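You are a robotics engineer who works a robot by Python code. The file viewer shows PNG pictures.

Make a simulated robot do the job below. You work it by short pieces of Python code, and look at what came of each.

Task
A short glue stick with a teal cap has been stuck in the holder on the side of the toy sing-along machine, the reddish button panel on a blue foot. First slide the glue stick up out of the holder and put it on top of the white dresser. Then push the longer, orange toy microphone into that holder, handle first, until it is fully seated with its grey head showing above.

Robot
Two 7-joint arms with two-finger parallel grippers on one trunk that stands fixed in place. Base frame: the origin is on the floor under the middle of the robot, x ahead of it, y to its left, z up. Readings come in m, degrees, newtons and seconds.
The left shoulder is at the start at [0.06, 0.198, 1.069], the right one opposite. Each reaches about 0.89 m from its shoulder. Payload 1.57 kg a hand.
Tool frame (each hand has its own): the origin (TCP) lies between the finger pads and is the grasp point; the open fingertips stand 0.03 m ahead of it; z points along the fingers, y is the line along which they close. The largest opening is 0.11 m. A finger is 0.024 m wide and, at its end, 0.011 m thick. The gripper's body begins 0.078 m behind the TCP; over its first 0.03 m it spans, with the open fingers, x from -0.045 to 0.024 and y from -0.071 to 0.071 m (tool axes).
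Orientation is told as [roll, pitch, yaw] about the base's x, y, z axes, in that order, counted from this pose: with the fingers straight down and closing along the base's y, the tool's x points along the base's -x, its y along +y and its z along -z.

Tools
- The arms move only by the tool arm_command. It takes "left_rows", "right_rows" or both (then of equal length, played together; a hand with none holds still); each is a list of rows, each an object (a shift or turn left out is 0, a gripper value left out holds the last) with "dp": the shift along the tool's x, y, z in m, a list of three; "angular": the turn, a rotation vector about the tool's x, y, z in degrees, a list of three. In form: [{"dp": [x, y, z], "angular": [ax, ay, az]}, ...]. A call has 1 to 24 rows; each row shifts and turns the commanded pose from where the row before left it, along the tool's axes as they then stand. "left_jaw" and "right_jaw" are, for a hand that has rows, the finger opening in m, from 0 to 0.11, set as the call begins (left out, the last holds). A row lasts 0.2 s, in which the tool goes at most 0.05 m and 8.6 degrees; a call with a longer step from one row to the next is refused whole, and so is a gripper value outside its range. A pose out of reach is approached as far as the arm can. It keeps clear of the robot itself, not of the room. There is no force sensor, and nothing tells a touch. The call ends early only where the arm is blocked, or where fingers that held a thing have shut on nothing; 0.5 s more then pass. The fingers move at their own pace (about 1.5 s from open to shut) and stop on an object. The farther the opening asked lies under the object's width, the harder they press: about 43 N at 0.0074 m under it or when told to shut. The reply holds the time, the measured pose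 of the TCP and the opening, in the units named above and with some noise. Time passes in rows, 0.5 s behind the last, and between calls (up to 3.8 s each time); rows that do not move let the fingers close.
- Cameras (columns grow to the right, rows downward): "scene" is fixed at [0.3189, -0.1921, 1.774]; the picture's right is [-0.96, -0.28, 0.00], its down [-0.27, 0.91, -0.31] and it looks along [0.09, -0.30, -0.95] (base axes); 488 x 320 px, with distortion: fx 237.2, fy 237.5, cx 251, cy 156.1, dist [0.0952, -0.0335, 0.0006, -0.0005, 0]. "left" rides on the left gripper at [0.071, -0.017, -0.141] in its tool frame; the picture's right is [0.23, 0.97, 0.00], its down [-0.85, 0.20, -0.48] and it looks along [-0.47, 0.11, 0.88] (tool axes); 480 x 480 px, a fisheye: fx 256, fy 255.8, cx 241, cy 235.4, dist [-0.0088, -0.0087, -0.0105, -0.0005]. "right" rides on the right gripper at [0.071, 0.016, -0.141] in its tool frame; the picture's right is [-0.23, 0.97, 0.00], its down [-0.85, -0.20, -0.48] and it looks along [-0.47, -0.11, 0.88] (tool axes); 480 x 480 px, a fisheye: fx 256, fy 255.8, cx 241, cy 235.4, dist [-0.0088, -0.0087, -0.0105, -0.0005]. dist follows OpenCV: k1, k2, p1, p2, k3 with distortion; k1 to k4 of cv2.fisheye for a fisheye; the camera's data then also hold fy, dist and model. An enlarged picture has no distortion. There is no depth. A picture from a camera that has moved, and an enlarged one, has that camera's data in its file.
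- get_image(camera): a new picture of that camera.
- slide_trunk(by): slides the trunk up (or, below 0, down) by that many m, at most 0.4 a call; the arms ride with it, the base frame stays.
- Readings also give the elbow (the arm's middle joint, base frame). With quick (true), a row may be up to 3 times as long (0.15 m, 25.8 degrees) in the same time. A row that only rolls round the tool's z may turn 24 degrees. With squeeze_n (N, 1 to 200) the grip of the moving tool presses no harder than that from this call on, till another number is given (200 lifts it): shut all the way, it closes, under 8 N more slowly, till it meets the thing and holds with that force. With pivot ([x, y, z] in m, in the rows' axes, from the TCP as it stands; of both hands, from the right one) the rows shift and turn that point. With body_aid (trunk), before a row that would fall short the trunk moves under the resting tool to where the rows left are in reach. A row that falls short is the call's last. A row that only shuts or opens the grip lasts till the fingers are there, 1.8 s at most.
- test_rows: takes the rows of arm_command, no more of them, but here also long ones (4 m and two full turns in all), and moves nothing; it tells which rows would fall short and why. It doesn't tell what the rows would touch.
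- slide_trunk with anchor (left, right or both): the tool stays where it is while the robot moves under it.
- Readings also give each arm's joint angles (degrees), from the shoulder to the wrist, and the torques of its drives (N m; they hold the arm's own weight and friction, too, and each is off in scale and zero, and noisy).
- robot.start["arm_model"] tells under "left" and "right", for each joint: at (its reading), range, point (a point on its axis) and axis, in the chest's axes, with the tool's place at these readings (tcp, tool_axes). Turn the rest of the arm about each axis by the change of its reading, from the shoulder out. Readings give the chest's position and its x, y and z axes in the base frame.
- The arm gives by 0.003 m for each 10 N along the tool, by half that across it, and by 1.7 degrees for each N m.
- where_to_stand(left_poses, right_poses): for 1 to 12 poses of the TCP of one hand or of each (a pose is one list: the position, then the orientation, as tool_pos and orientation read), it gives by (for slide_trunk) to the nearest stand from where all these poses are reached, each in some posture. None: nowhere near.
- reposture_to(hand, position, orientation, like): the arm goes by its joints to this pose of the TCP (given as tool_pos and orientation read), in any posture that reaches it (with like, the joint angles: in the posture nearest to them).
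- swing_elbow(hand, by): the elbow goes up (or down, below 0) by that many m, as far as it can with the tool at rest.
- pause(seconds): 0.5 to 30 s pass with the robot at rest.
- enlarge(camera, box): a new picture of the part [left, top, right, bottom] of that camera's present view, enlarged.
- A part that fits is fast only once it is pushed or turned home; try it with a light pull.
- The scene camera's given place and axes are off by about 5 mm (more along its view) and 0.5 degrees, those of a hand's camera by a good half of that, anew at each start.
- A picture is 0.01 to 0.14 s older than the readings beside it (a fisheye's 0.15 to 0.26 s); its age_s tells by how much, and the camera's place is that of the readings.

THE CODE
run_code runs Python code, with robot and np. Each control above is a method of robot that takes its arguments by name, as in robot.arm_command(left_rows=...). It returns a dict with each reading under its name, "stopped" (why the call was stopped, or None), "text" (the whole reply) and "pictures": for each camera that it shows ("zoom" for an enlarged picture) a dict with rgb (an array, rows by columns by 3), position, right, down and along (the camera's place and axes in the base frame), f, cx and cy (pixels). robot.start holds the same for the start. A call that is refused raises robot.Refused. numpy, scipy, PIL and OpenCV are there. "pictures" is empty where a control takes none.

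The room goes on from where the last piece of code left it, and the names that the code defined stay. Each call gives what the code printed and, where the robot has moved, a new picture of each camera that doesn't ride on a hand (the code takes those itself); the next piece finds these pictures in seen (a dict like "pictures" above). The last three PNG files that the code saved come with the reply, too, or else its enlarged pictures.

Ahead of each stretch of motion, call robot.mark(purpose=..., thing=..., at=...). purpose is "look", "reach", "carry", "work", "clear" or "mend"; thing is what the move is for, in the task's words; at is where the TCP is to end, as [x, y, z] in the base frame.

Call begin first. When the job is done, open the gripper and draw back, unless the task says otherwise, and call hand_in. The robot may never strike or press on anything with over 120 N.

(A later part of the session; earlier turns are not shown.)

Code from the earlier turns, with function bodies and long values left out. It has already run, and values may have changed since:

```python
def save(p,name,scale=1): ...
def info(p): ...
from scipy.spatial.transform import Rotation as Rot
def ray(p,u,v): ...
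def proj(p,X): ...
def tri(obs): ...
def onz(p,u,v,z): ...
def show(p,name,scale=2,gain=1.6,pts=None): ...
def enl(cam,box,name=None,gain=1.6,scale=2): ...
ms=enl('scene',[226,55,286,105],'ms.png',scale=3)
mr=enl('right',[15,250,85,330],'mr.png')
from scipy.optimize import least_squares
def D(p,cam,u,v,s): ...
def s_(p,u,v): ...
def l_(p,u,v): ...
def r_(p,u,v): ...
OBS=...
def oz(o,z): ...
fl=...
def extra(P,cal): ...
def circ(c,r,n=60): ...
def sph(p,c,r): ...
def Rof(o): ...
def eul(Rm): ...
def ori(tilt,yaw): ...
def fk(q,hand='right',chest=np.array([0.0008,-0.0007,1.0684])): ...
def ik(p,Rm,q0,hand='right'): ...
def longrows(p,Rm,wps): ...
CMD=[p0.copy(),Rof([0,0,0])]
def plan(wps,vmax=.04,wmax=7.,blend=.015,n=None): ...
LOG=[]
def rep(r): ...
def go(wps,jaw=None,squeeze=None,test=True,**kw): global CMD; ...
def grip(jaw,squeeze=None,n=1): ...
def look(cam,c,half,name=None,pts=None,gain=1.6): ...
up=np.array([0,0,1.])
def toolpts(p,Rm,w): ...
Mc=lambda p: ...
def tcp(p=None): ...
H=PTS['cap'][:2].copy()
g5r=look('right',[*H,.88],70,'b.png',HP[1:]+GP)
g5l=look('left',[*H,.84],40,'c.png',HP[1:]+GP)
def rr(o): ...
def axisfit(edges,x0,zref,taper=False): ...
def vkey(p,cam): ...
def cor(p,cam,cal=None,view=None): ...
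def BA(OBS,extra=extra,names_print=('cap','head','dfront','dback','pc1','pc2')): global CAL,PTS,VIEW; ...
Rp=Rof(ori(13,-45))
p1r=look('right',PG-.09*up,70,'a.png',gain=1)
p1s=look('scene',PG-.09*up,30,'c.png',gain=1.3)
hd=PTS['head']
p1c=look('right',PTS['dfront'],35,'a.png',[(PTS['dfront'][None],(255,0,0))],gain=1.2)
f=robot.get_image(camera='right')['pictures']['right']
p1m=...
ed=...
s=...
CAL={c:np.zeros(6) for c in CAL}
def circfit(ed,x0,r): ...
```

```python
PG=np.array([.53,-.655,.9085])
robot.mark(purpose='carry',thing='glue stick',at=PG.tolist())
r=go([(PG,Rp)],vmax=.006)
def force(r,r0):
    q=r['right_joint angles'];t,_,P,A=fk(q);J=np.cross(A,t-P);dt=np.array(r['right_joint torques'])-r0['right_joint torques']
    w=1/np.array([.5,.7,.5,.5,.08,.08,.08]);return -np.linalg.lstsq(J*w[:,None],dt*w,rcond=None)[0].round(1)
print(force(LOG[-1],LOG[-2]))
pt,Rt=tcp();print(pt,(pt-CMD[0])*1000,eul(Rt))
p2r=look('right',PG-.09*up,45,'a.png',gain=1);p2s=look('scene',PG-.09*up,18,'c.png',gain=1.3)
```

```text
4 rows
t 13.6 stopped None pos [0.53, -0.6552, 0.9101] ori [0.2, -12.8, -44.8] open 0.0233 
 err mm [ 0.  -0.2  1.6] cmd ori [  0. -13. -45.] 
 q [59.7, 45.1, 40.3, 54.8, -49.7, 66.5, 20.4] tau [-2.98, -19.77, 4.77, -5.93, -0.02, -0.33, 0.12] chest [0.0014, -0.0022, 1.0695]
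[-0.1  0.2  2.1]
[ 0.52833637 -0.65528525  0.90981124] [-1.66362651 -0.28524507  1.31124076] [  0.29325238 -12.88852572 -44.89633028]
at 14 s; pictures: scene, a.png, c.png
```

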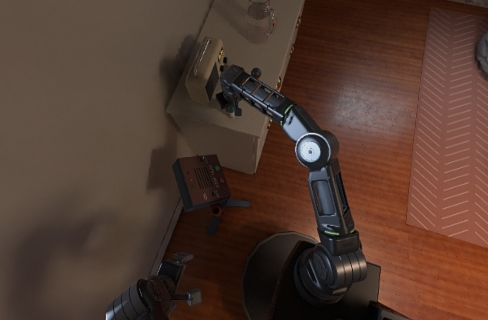

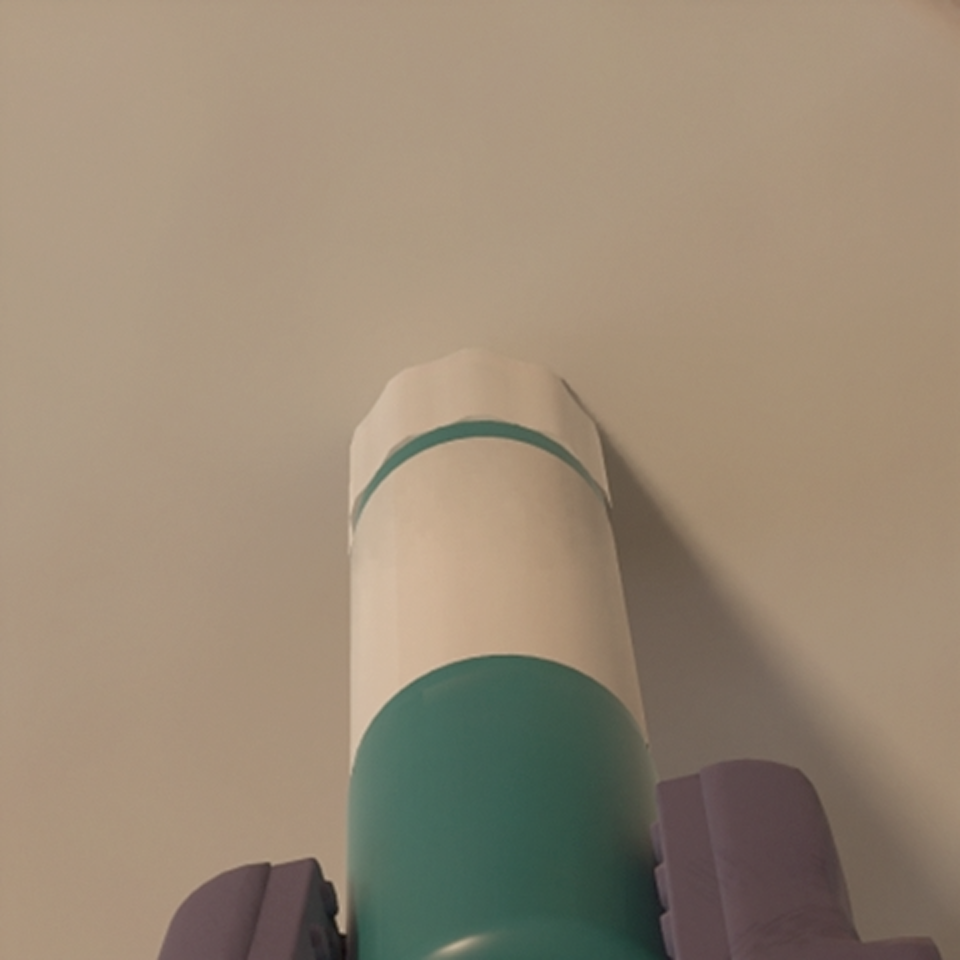

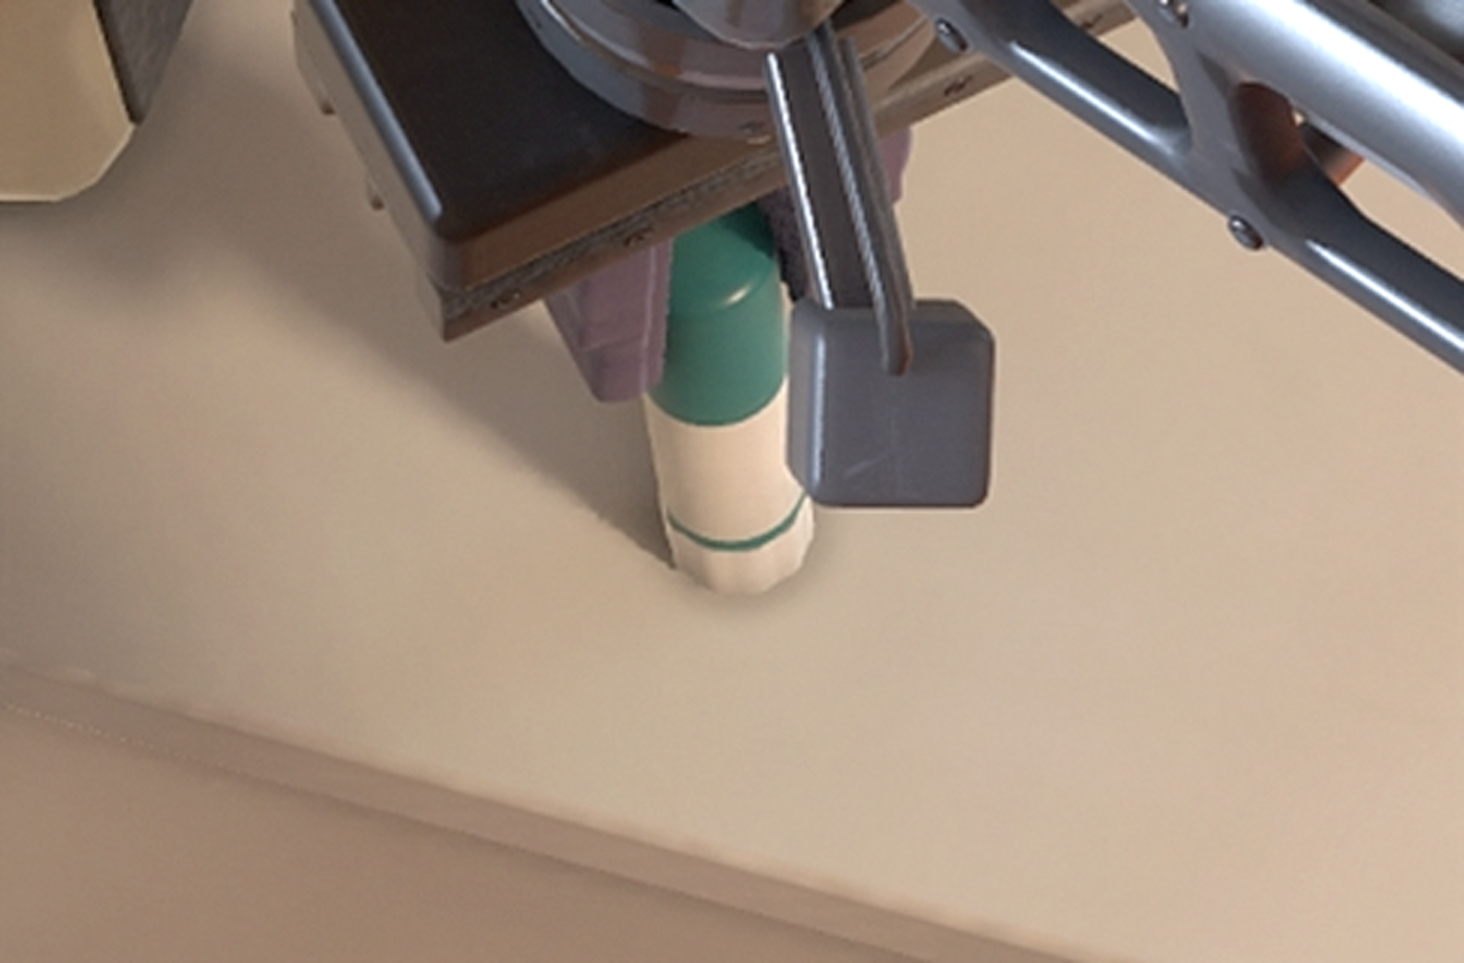

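```python
robot.mark(purpose='clear',thing='glue stick',at=(PG+.05*up).tolist())
r=grip(.068)
OFF=np.array([.0011,.0006,-.0005])
hd=np.array([.4665,-.8122,.9404]);Rk=Rof(ori(30,-55));K=hd-.008*Rk[:,2]+OFF
robot.mark(purpose='reach',thing='toy microphone',at=K.round(4).tolist())
r=go([(PG+.06*up,Rp),([.48,-.71,1.01],Rof(ori(23,-50))),(K-.068*Rk[:,2],Rk)],vmax=.035,blend=.015)
pt,Rt=tcp();print(pt,(pt-CMD[0])*1000,eul(Rt))
f=robot.get_image(camera='right')['pictures']['right']
m1r=look('right',hd-.04*up,85,'b.png',[(sph(cor(f,'right'),hd,.0215),(255,255,0)),(circ([*hd[:2],.802],.012),(0,0,255))],gain=1.2)
m1s=look('scene',[.5,-.73,.87],45,'c.png',gain=1.3)
```

```text
t 14.9 stopped None pos [0.53, -0.6546, 0.9088] ori [0.1, -12.9, -44.8] open 0.0677 
 err mm [0.  0.4 0.3] cmd ori [  0. -13. -45.] 
 q [59.6, 45.1, 40.1, 55.0, -49.7, 66.3, 20.6] tau [-4.18, -20.41, 4.79, -6.03, -0.08, -0.22, 0.15] chest [0.0014, -0.0023, 1.0694]
9 rows
t 17.3 stopped None pos [0.446, -0.7822, 1.0058] ori [0.0, -30.0, -55.3] open 0.0677 
 err mm [ 0.2 -1.7  0.1] cmd ori [  0. -30. -55.] 
 q [76.1, 33.2, 43.6, 59.2, -47.6, 53.5, 19.8] tau [-2.9, -20.28, 4.55, -6.47, -0.18, -0.63, 0.18] chest [0.0015, -0.0011, 1.0689]
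[ 0.4459369  -0.78233672  1.00578605] [ 0.13280642 -1.86450097  0.06812217] [  0.05991624 -29.91751264 -55.20318681]
at 17 s; pictures: scene, b.png, c.png
```

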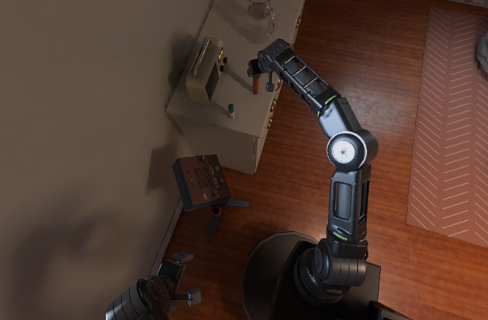

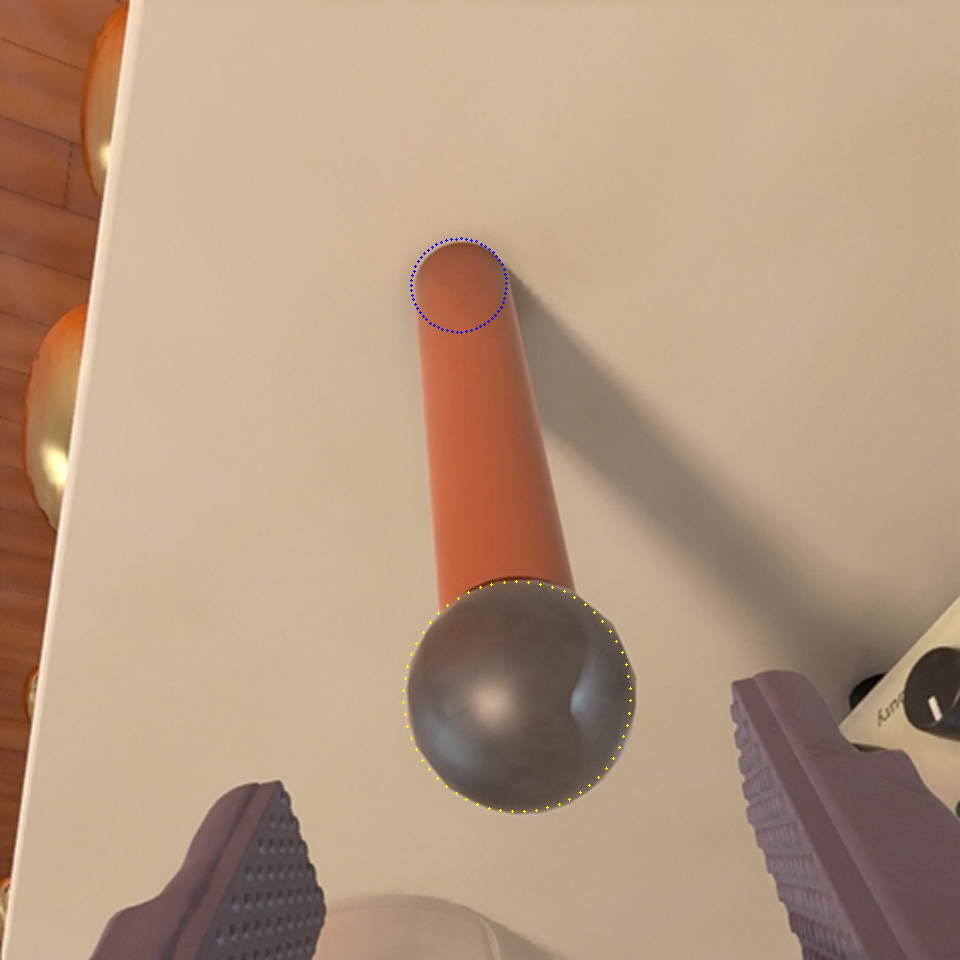

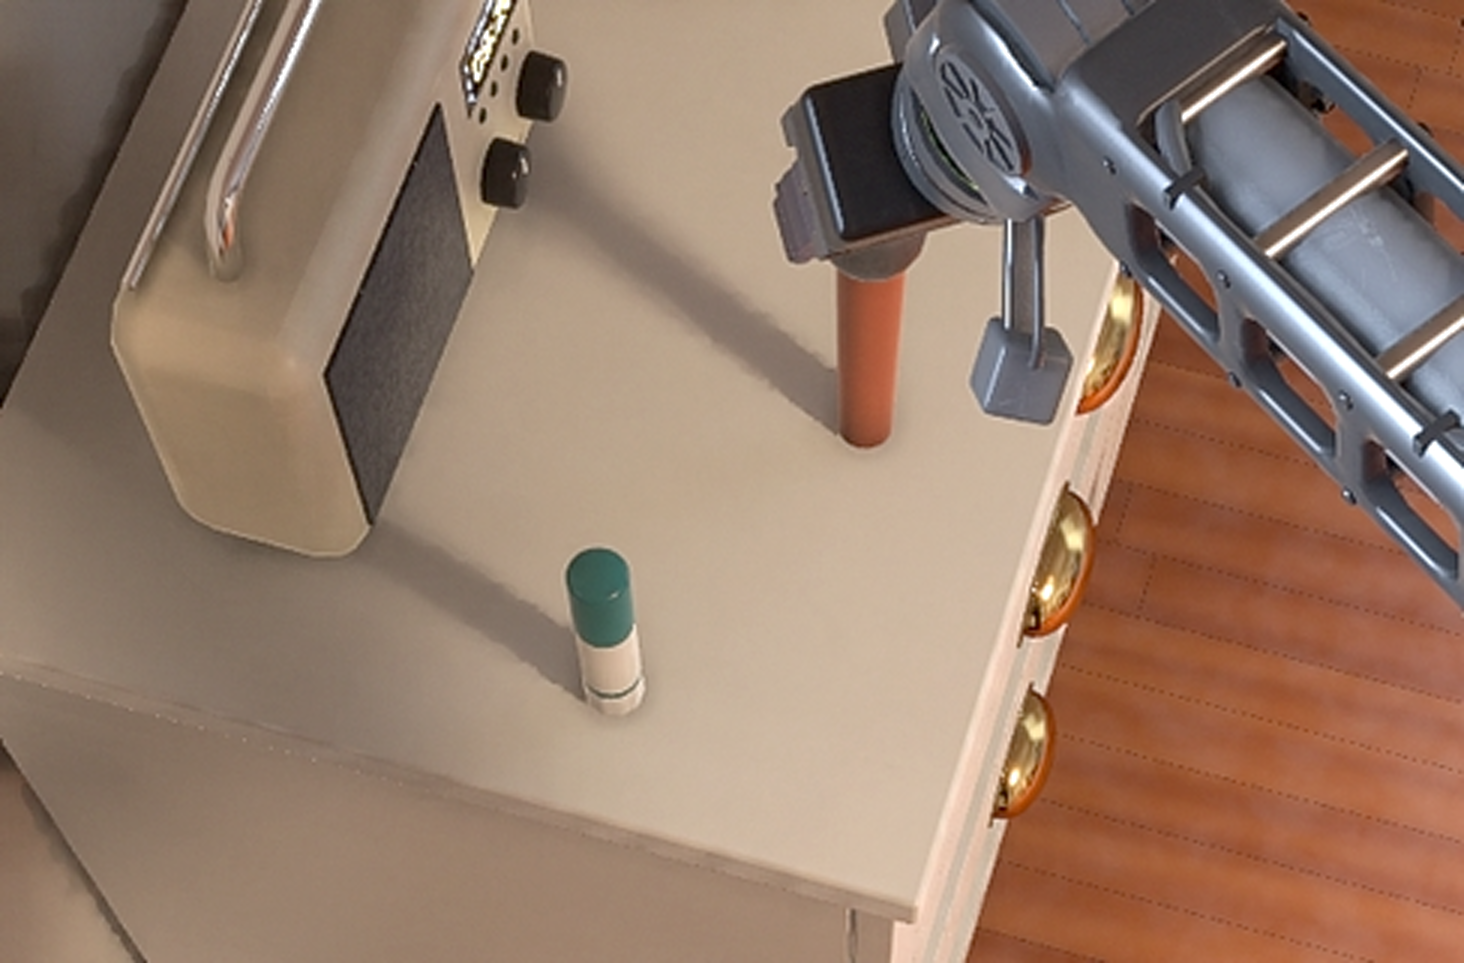

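```python
K=hd+.0004*Rk[:,1]-.008*Rk[:,2]+[.0004,.0012,-.0003]
r=go([(K,Rk)],vmax=.022)
pt,Rt=tcp();print(pt,(pt-CMD[0])*1000,eul(Rt),'head in tool',Rt.T@(hd-pt))
m2r=look('right',hd-.05*up,95,'a.png',gain=1.2)
assert abs((Rt.T@(hd-pt))[1])<.003
r=grip(.03,squeeze=40)
f=robot.get_image(camera='right')['pictures']['right']
m3r=look('right',hd-.05*up,95,'b.png',[(sph(cor(f,'right'),hd,.0215),(255,255,0)),(circ([*hd[:2],.802],.012),(0,0,255))],gain=1.2)
m3s=look('scene',hd-.05*up,25,'c.png',gain=1.3)
```

```text
6 rows
t 19.0 stopped None pos [0.4653, -0.8082, 0.9479] ori [-0.1, -30.0, -55.1] open 0.0677 
 err mm [ 0.4 -0.7  0.9] cmd ori [  0. -30. -55.] 
 q [70.8, 43.8, 39.9, 49.0, -50.3, 51.9, 17.7] tau [-3.01, -21.47, 4.06, -6.56, -0.18, -0.51, 0.16] chest [0.0016, -0.0013, 1.0689]
[ 0.46378452 -0.80844173  0.94785528] [-1.14883944 -0.94776723  0.82708034] [-3.57586029e-02 -2.98940957e+01 -5.51207950e+01] head in tool [-3.03451313e-04  8.39884783e-05  8.77385756e-03]
t 19.9 stopped None pos [0.4669, -0.8083, 0.9469] ori [0.0, -29.9, -55.0] open 0.0404 
 err mm [ 2.  -0.8 -0.1] cmd ori [  0. -30. -55.] 
 q [70.7, 43.9, 39.8, 48.6, -50.3, 52.1, 17.5] tau [-2.97, -21.82, 4.24, -6.45, -0.05, -0.61, 0.16] chest [0.0016, -0.0013, 1.0689]
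at 20 s; pictures: scene, a.png, b.png, c.png
```

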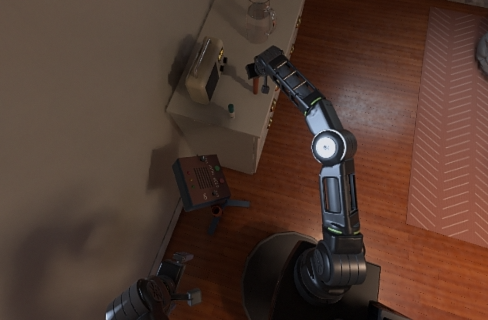

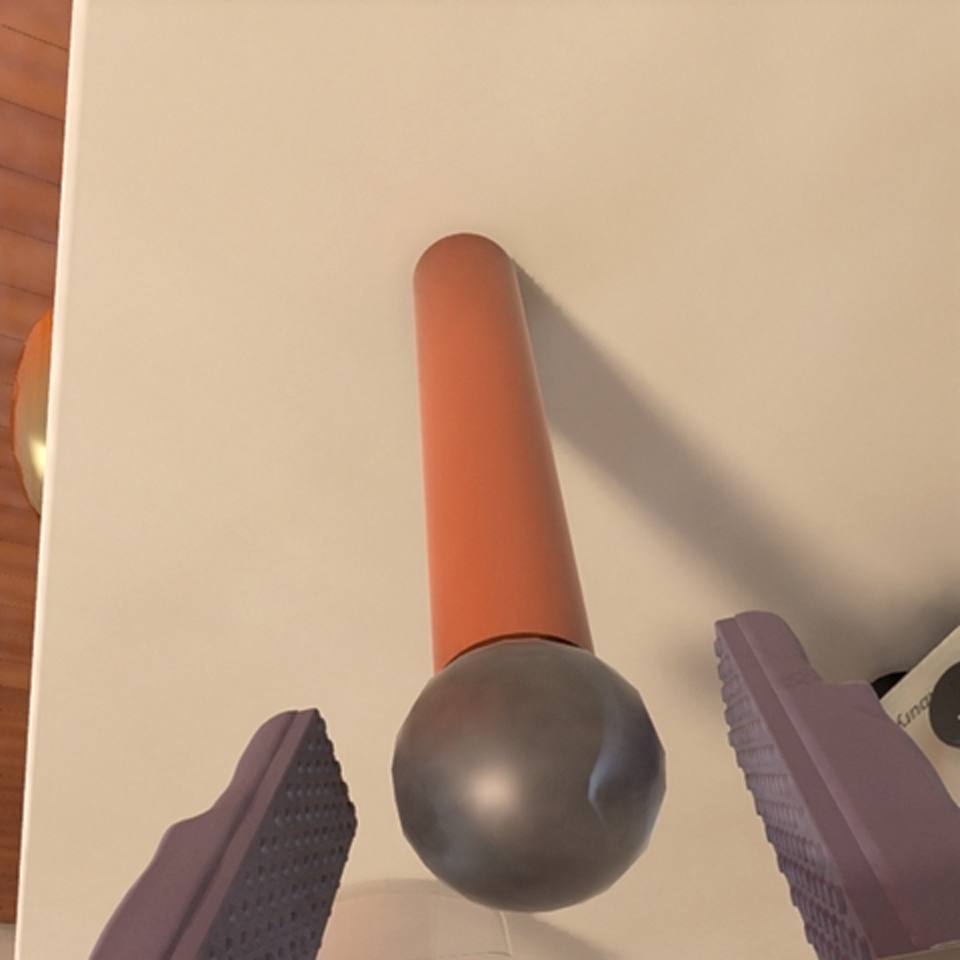

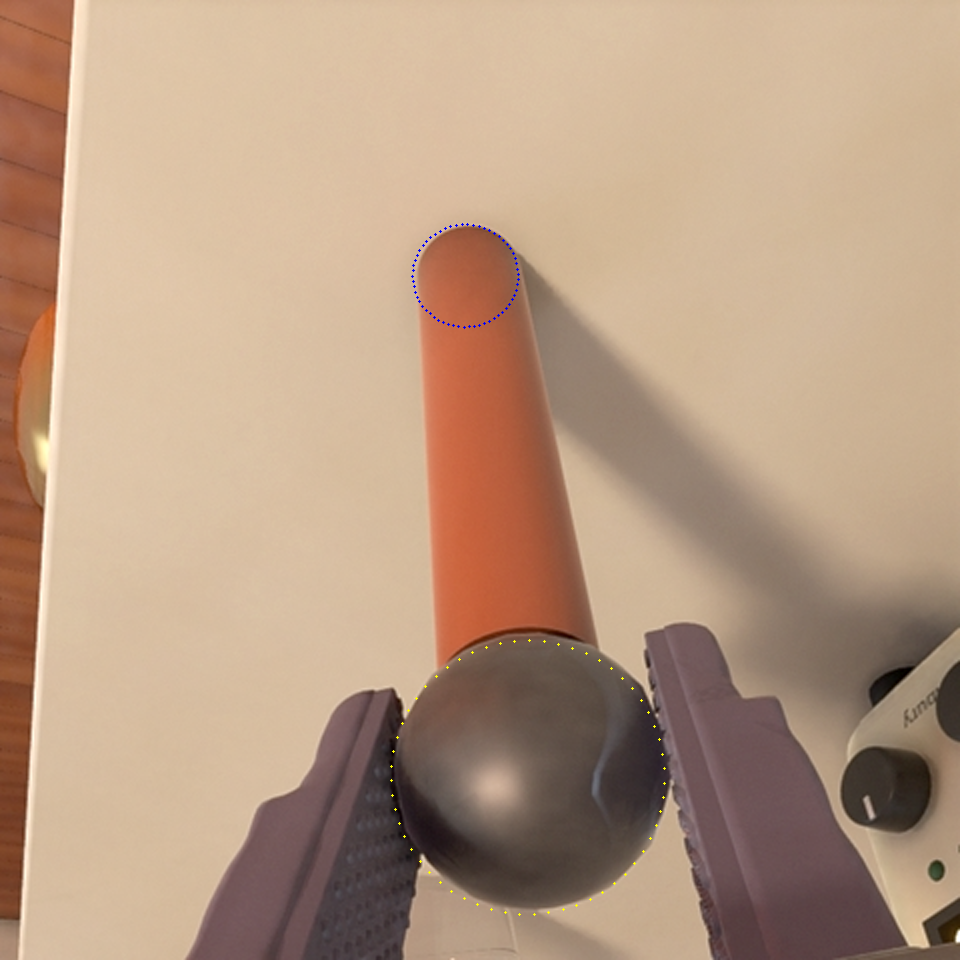

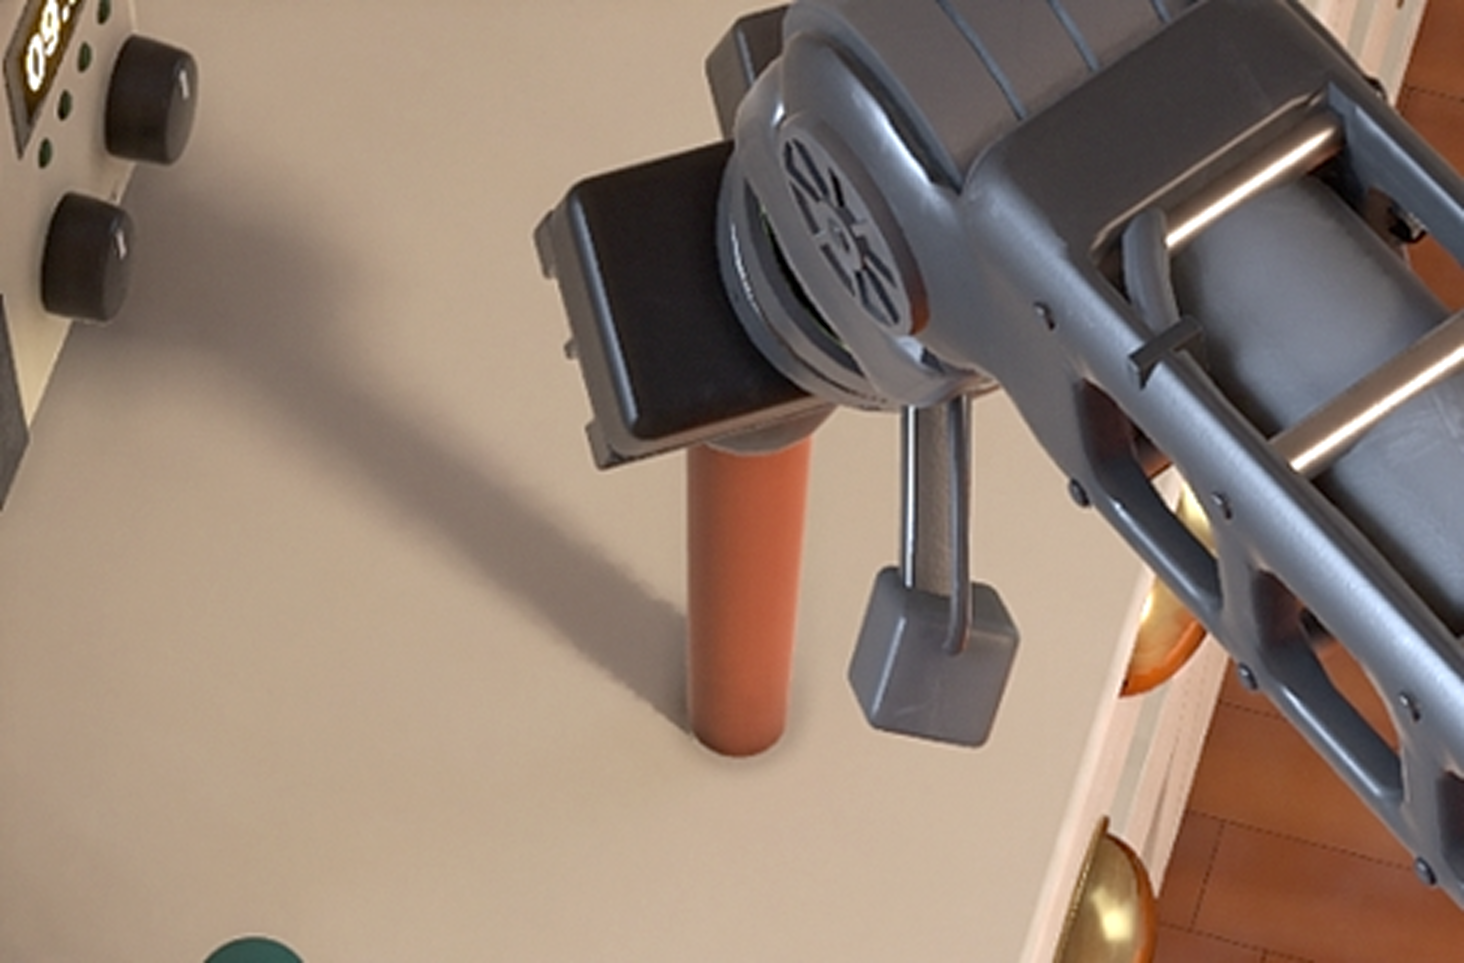

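```python
H=np.array([.4717,-.2435]);zr_=.7837
Ri=Rof(ori(30,-18))
I0=np.r_[H,zr_+.1385]-.0085*Ri[:,2]+[.001,.0004,0]   # TCP with the tip level with the rim
robot.mark(purpose='carry',thing='toy microphone',at=(I0+.012*up).round(4).tolist())
r=go([(K+[-.003,.004,.05],Rk),([.44,-.66,1.01],Rof(ori(30,-46))),([.445,-.35,1.01],Rof(ori(30,-24))),(np.r_[I0[:2],1.005],Ri),(I0+.012*up,Ri)],vmax=.04,blend=.015)
pt,Rt=tcp();print(pt,(pt-CMD[0])*1000,eul(Rt))
HP=[(circ([*H,zr_],.0183),(0,0,255)),(circ([*H,zr_-.078],.0183),(0,255,0))]
MP=[(circ([*H,zr_+.012],.012),(255,255,0)),(circ([*H,zr_+.012+.12],.0137),(255,255,0))]
i1r=look('right',[*H,.83],65,'a.png',HP+MP);i1l=look('left',[*H,.84],35,'b.png',HP+MP);i1r2=look('right',[*H,.79],30,'c.png')
```

```text
20 rows
t 24.3 stopped None pos [0.469, -0.2413, 0.9439] ori [0.2, -29.8, -18.1] open 0.0404 
 err mm [0.3 0.5 2.3] cmd ori [  0. -30. -18.] 
 q [91.8, -27.8, 88.2, 136.8, -1.4, 14.0, 18.1] tau [-2.58, 1.97, -1.81, -7.01, -0.09, -0.61, 0.15] chest [0.0015, 0.0004, 1.0691]
[ 0.46717449 -0.2435119   0.94176717] [-1.48351789 -1.72522108  0.20595245] [  0.20595761 -29.83743036 -18.26555801]
at 24 s; pictures: scene, a.png, b.png, c.png
```

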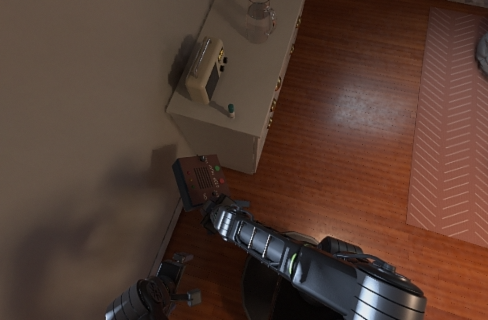

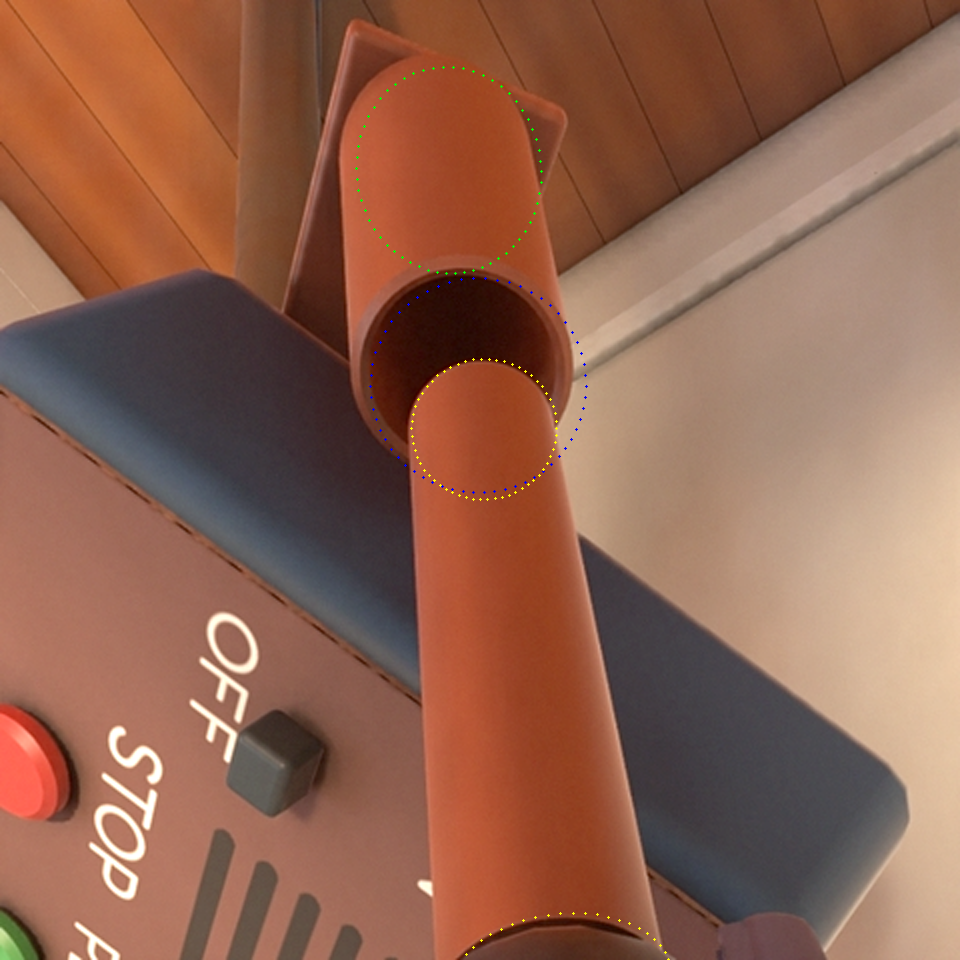

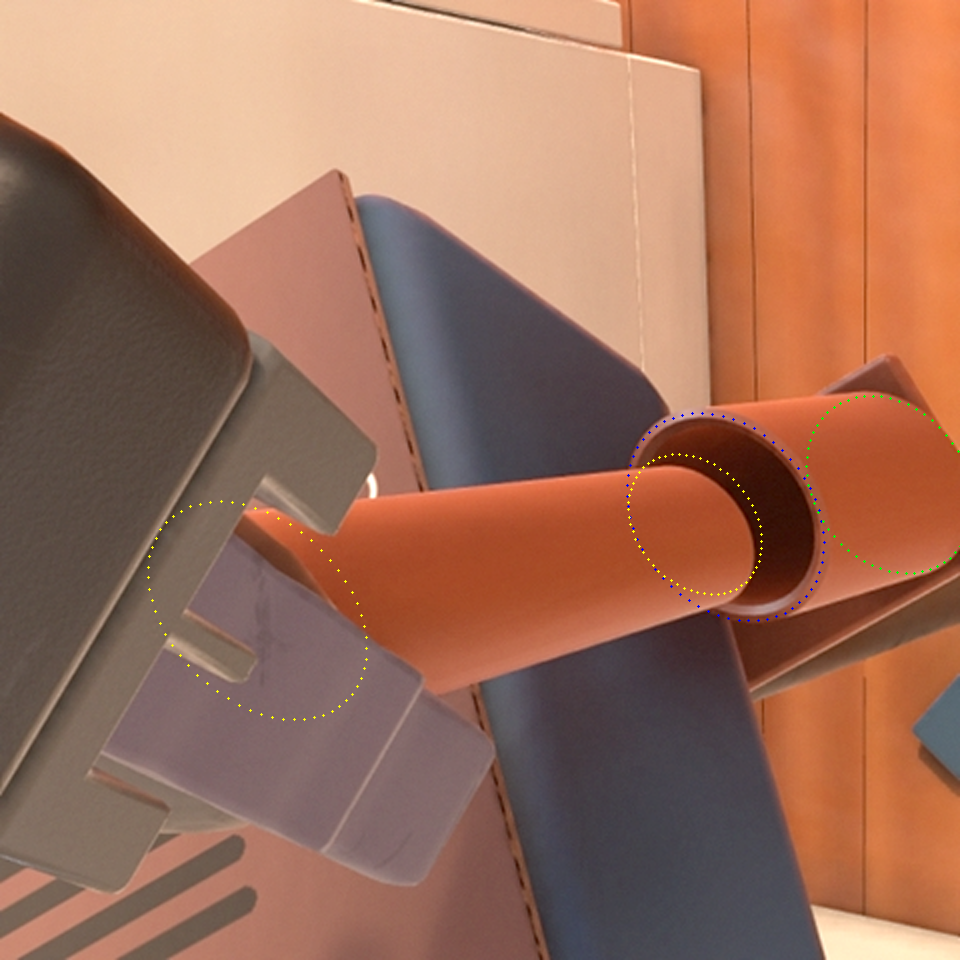

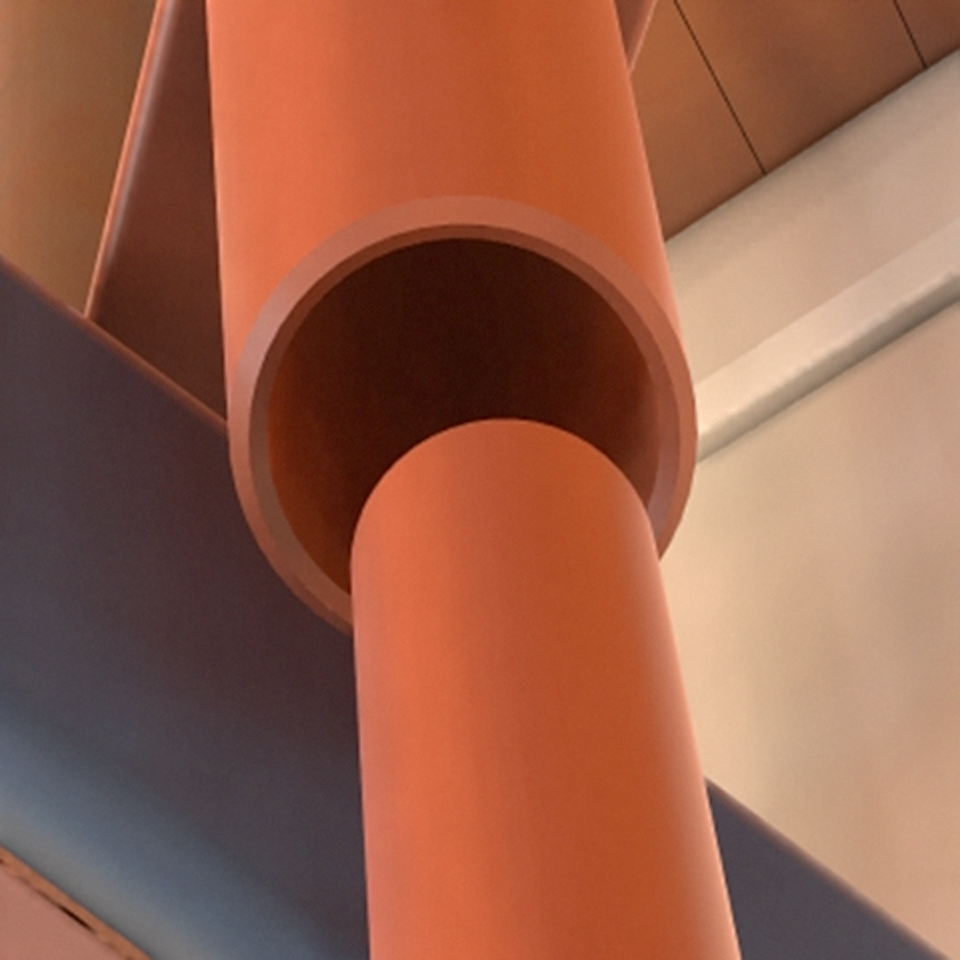

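```python
OBS['pc1']+=[r_(i1r,352,28),l_(i1l,888,357)];OBS['pc2'].append(r_(i1r,565,119));OBS['OFF'].append(r_(i1r,232,642));OBS['STOP'].append(r_(i1r,123,829));OBS['A'].append(l_(i1l,338,170))
BA(OBS,names_print=('cap','pc1','pc2','OFF'))
rim=[r_(i1r2,460,196),r_(i1r2,300,262),r_(i1r2,229,430),r_(i1r2,270,560),r_(i1r2,340,626),r_(i1r2,697,430),r_(i1r2,665,550),l_(i1l,700,410),l_(i1l,650,430),l_(i1l,630,465),l_(i1l,750,617),l_(i1l,822,540),l_(i1l,800,600)]
c=circfit(rim,[*H,zr_],.0185)
print('holder axis');xh=axisfit([r_(i1r2,207,5),r_(i1r2,226,380),r_(i1r2,615,5),r_(i1r2,680,320),r_(i1r,341,165),l_(i1l,720,408),l_(i1l,850,393),l_(i1l,810,606),l_(i1l,900,581)],H,.7837)
print('mic axis');xm=axisfit([r_(i1r2,352,600),r_(i1r2,371,950),r_(i1r2,662,570),r_(i1r2,738,950),r_(i1r,432,930),r_(i1r,651,900),l_(i1l,650,466),l_(i1l,520,481),l_(i1l,380,496),l_(i1l,700,612),l_(i1l,560,656),l_(i1l,440,693)],H,.796,taper=True)
tip=circfit([r_(i1r2,510,419),r_(i1r2,400,462),r_(i1r2,610,459),r_(i1r2,356,535),l_(i1l,754,555),l_(i1l,725,489),l_(i1l,690,468),l_(i1l,735,598)],[*H,.796],.012)
print('tip-rim mm',(tip-c)*1000)
```

```text
scene [ 8.2  2.2 -4.9] [ 0.37  0.23 -0.16]
left [-4.1 -1.7  1.3] [-0.11 -0.14  0.14]
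right [ 2.3 -0.9  1.7] [ 0.18  0.11 -0.2 ]
cap [ 0.4725 -0.2443  0.806 ] [0.0004, 0.0004, 0.0003, 0.0002, 0.0002]
pc1 [ 0.4463 -0.2453  0.7034] [0.0008, 0.0004, 0.0002, 0.0002, 0.0002, 0.0002, 0.0001, 0.0002, 0.0001]
pc2 [ 0.4796 -0.2187  0.7039] [0.0009, 0.0003, 0.0002, 0.0004, 0.0004, 0.0002, 0.0004, 0.0004]
OFF [ 0.4796 -0.3005  0.803 ] [0.0001, 0.0002, 0.0003, 0.0003, 0.0003]
fingers [0.3 0. ]
[ 0.4719 -0.2444  0.7822] [ 0.3   0.23  0.27  0.17  0.    0.33  0.28 -0.31 -0.36 -0.3  -0.29 -0.64
 -0.13]
holder axis
c [ 0.4724 -0.2446] lean [ 0.13 -0.17] r [0.0188] [ 0.11  0.12 -0.    0.15 -0.08 -0.26  0.09 -0.31  0.18]
mic axis
c [ 0.4738 -0.2432] lean [ 0.18 -0.5 ] r [0.012  0.0163] [-0.03 -0.14 -0.07 -0.08  0.08  0.06  0.14 -0.02 -0.02  0.09  0.05 -0.06]
[ 0.4737 -0.2432  0.7994] [ 0.24  0.04  0.16 -0.05 -0.31 -0.14 -0.06  0.12]
tip-rim mm [ 1.77314926  1.17107911 17.20979195]
at 24 s; pictures: none, as the robot has not moved
```

```python
top=CMD[0]+[-.0016,-.0006,0];Ri2=Rot.from_rotvec([-.3,0,0],degrees=True).as_matrix()@Ri
rfree=LOG[-1]
robot.mark(purpose='work',thing='toy microphone',at=(top-.09*up).round(4).tolist())
r=go([(top-.007*up,Ri2),(top-.08*up,Ri2)],vmax=.009,blend=.002)
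pt,Rt=tcp();print(pt,(pt-CMD[0])*1000,eul(Rt),'F',force(r,rfree))
H=np.array([.4722,-.2445]);zr_=.7822
HP=[(circ([*H,zr_],.0186),(0,0,255)),(circ([*H,zr_-.078],.0186),(0,255,0))]
i2r=look('right',[*H,.80],90,'a.png',HP);i2l=look('left',[*H,.80],35,'b.png',HP)
```

```text
12 rows
t 27.0 stopped None pos [0.4668, -0.2418, 0.8629] ori [-0.4, -30.1, -18.1] open 0.0404 
 err mm [-0.3  0.6  1.3] cmd ori [ -0.3 -30.1 -17.8] 
 q [117.5, -32.7, 112.6, 139.6, 0.7, -2.5, 18.8] tau [-2.89, 6.27, -1.8, -5.03, 0.06, -0.72, 0.17] chest [0.0016, 0.0005, 1.0691]
[ 0.46607017 -0.24230026  0.86178161] [-0.98783605  0.08642268  0.22039068] [ -0.22177944 -30.01590721 -18.03818415] F [  6.1  -0.9 -11. ]
at 27 s; pictures: scene, a.png, b.png
```

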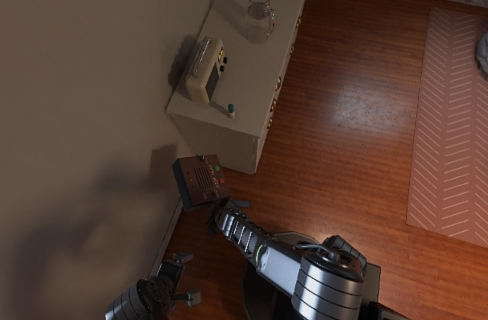

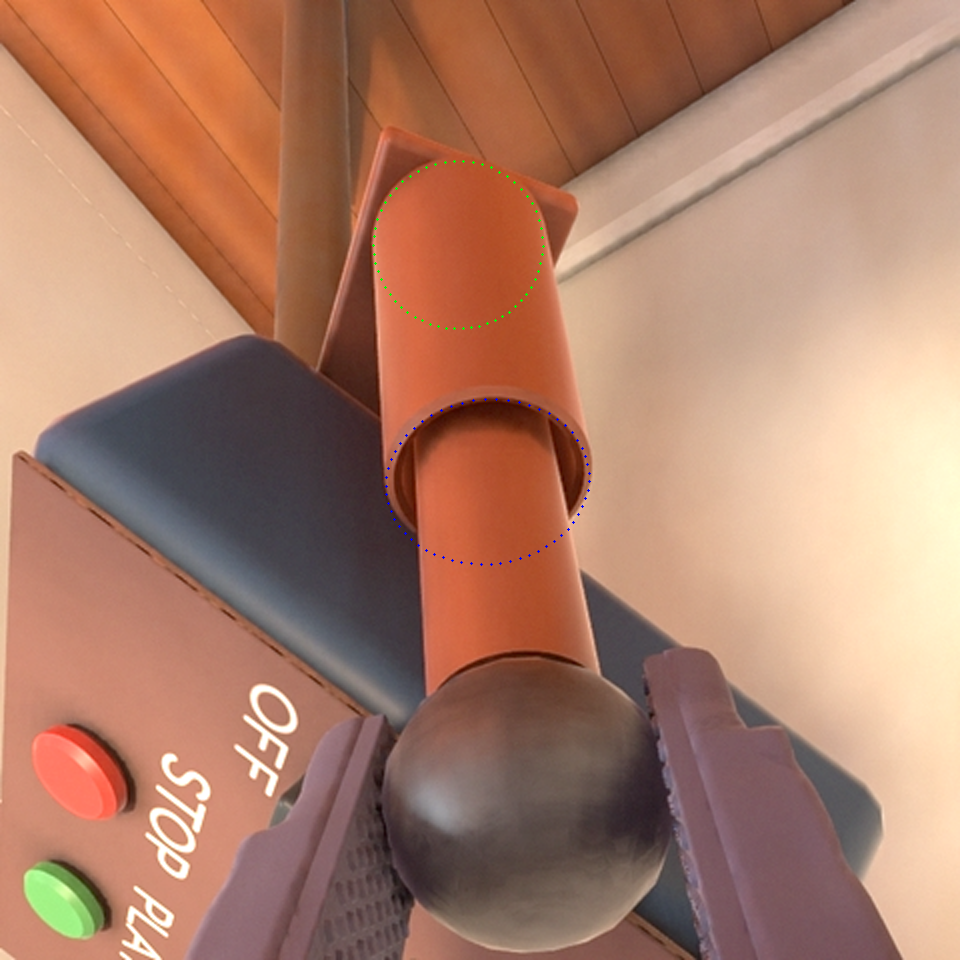

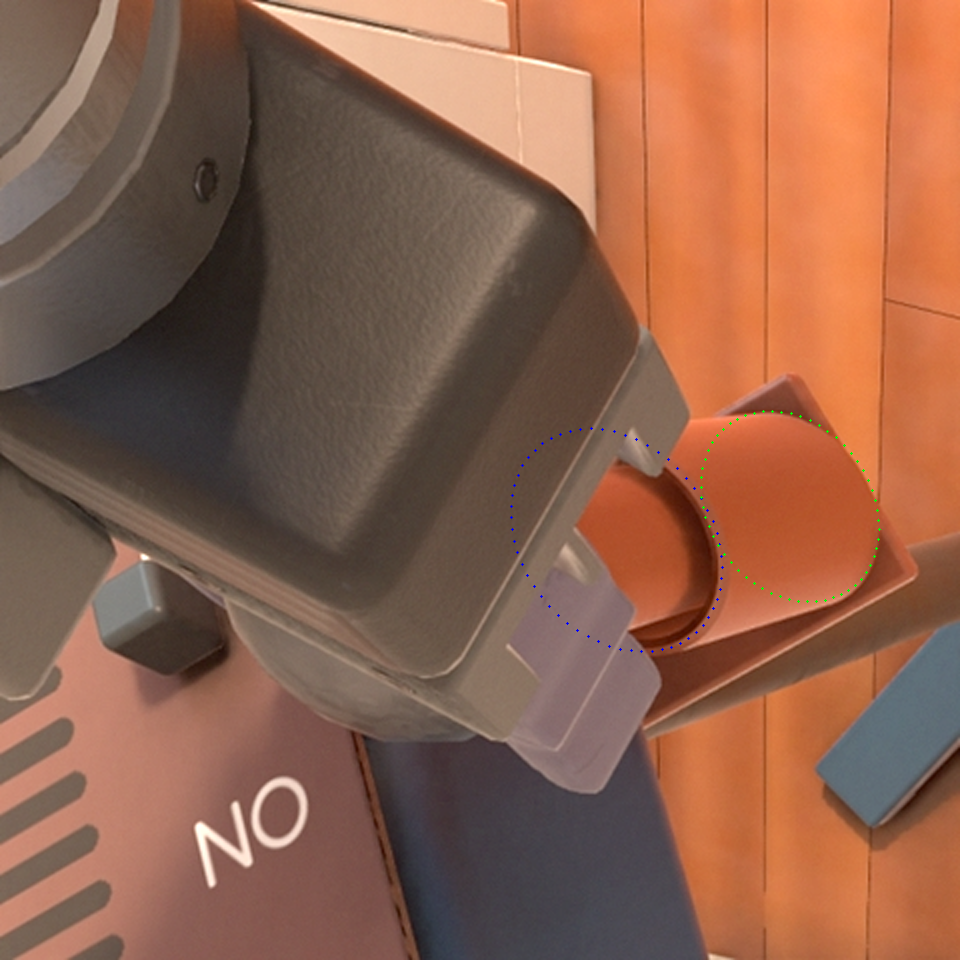

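```python
rfree=LOG[-1]
robot.mark(purpose='work',thing='toy microphone',at=(top-.094*up).round(4).tolist())
r=go([(top-.094*up,Ri2)],vmax=.004)
pt,Rt=tcp();print(pt,(pt-CMD[0])*1000,eul(Rt),'F',force(r,rfree))
i3r=look('right',[*H,.80],90,'a.png',HP);i3l=look('left',[*H,.80],35,'b.png',HP)
```

```text
6 rows
t 28.3 stopped None pos [0.4684, -0.2424, 0.8552] ori [-0.2, -30.6, -17.9] open 0.0404 
 err mm [ 1.3 -0.   7.6] cmd ori [ -0.3 -30.1 -17.8] 
 q [120.0, -33.6, 114.8, 139.5, 0.8, -4.5, 18.9] tau [0.29, 2.74, 0.82, 1.03, 0.11, 1.72, 0.24] chest [-0.0001, -0.0003, 1.0686]
[ 0.4672274  -0.24297723  0.85576244] [ 0.16938649 -0.59055241  8.20121908] [ -0.14854449 -30.53486392 -18.0873656 ] F [-2.8 -0.5 26.1]
at 28 s; pictures: scene, a.png, b.png
```

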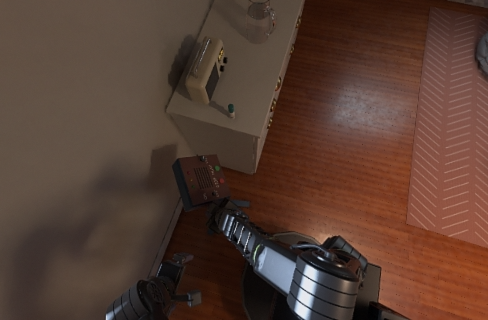

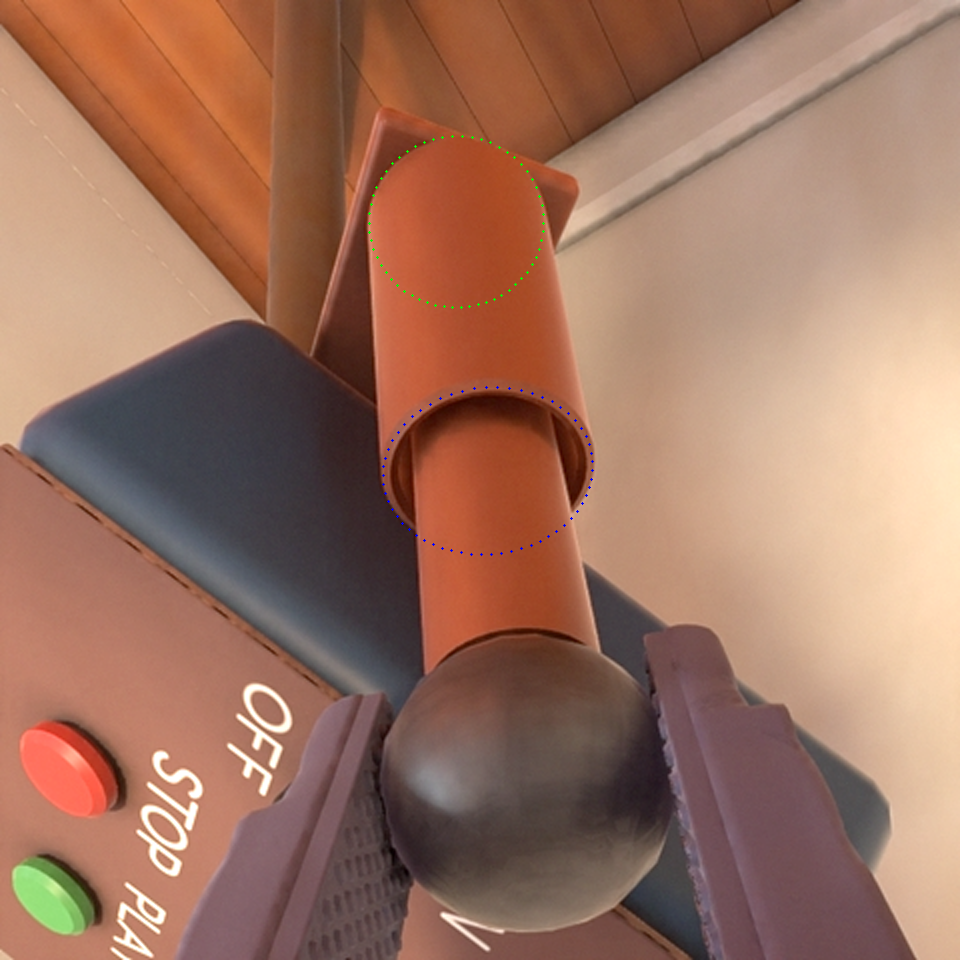

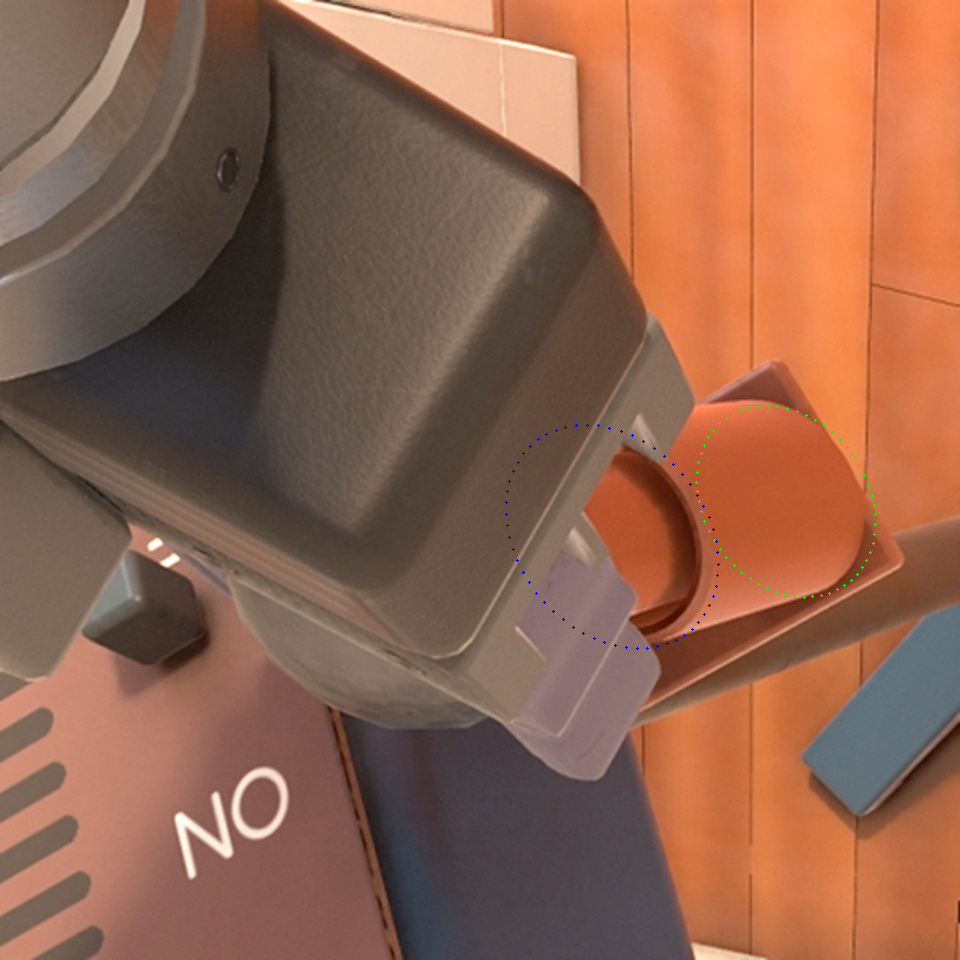

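```python
tgt=np.r_[top[:2],.8578]
robot.mark(purpose='work',thing='toy microphone',at=tgt.round(4).tolist())
r=go([(tgt,Ri2)],vmax=.004)
pt,Rt=tcp();print(pt,(pt-CMD[0])*1000,eul(Rt),'F',force(r,rfree))
for x in LOG[-3:]: print(fk(x['right_joint angles'],chest=np.zeros(3))[0]@np.array(x['chest axes'])+x['chest position'])
i4r=look('right',[*H,.80],90,'a.png',HP)
```

```text
4 rows
t 29.4 stopped None pos [0.4682, -0.2424, 0.857] ori [-0.3, -30.0, -18.0] open 0.0404 
 err mm [ 1.1 -0.  -0.8] cmd ori [ -0.3 -30.1 -17.8] 
 q [119.0, -33.1, 113.9, 139.5, 0.8, -3.2, 18.8] tau [-2.91, 6.23, -1.81, -5.41, 0.1, -0.67, 0.17] chest [0.0011, -0.0025, 1.0686]
[ 0.46676828 -0.24318007  0.85688046] [-0.28973299 -0.79339054 -0.91954126] [ -0.32002753 -29.87429878 -18.04810396] F [ 0.5  0.  -0.7]
[ 0.46690803 -0.24048875  0.86370902]
[ 0.4677664  -0.2424729   0.85713352]
[ 0.46656172 -0.24404619  0.85873527]
at 29 s; pictures: scene, a.png
```

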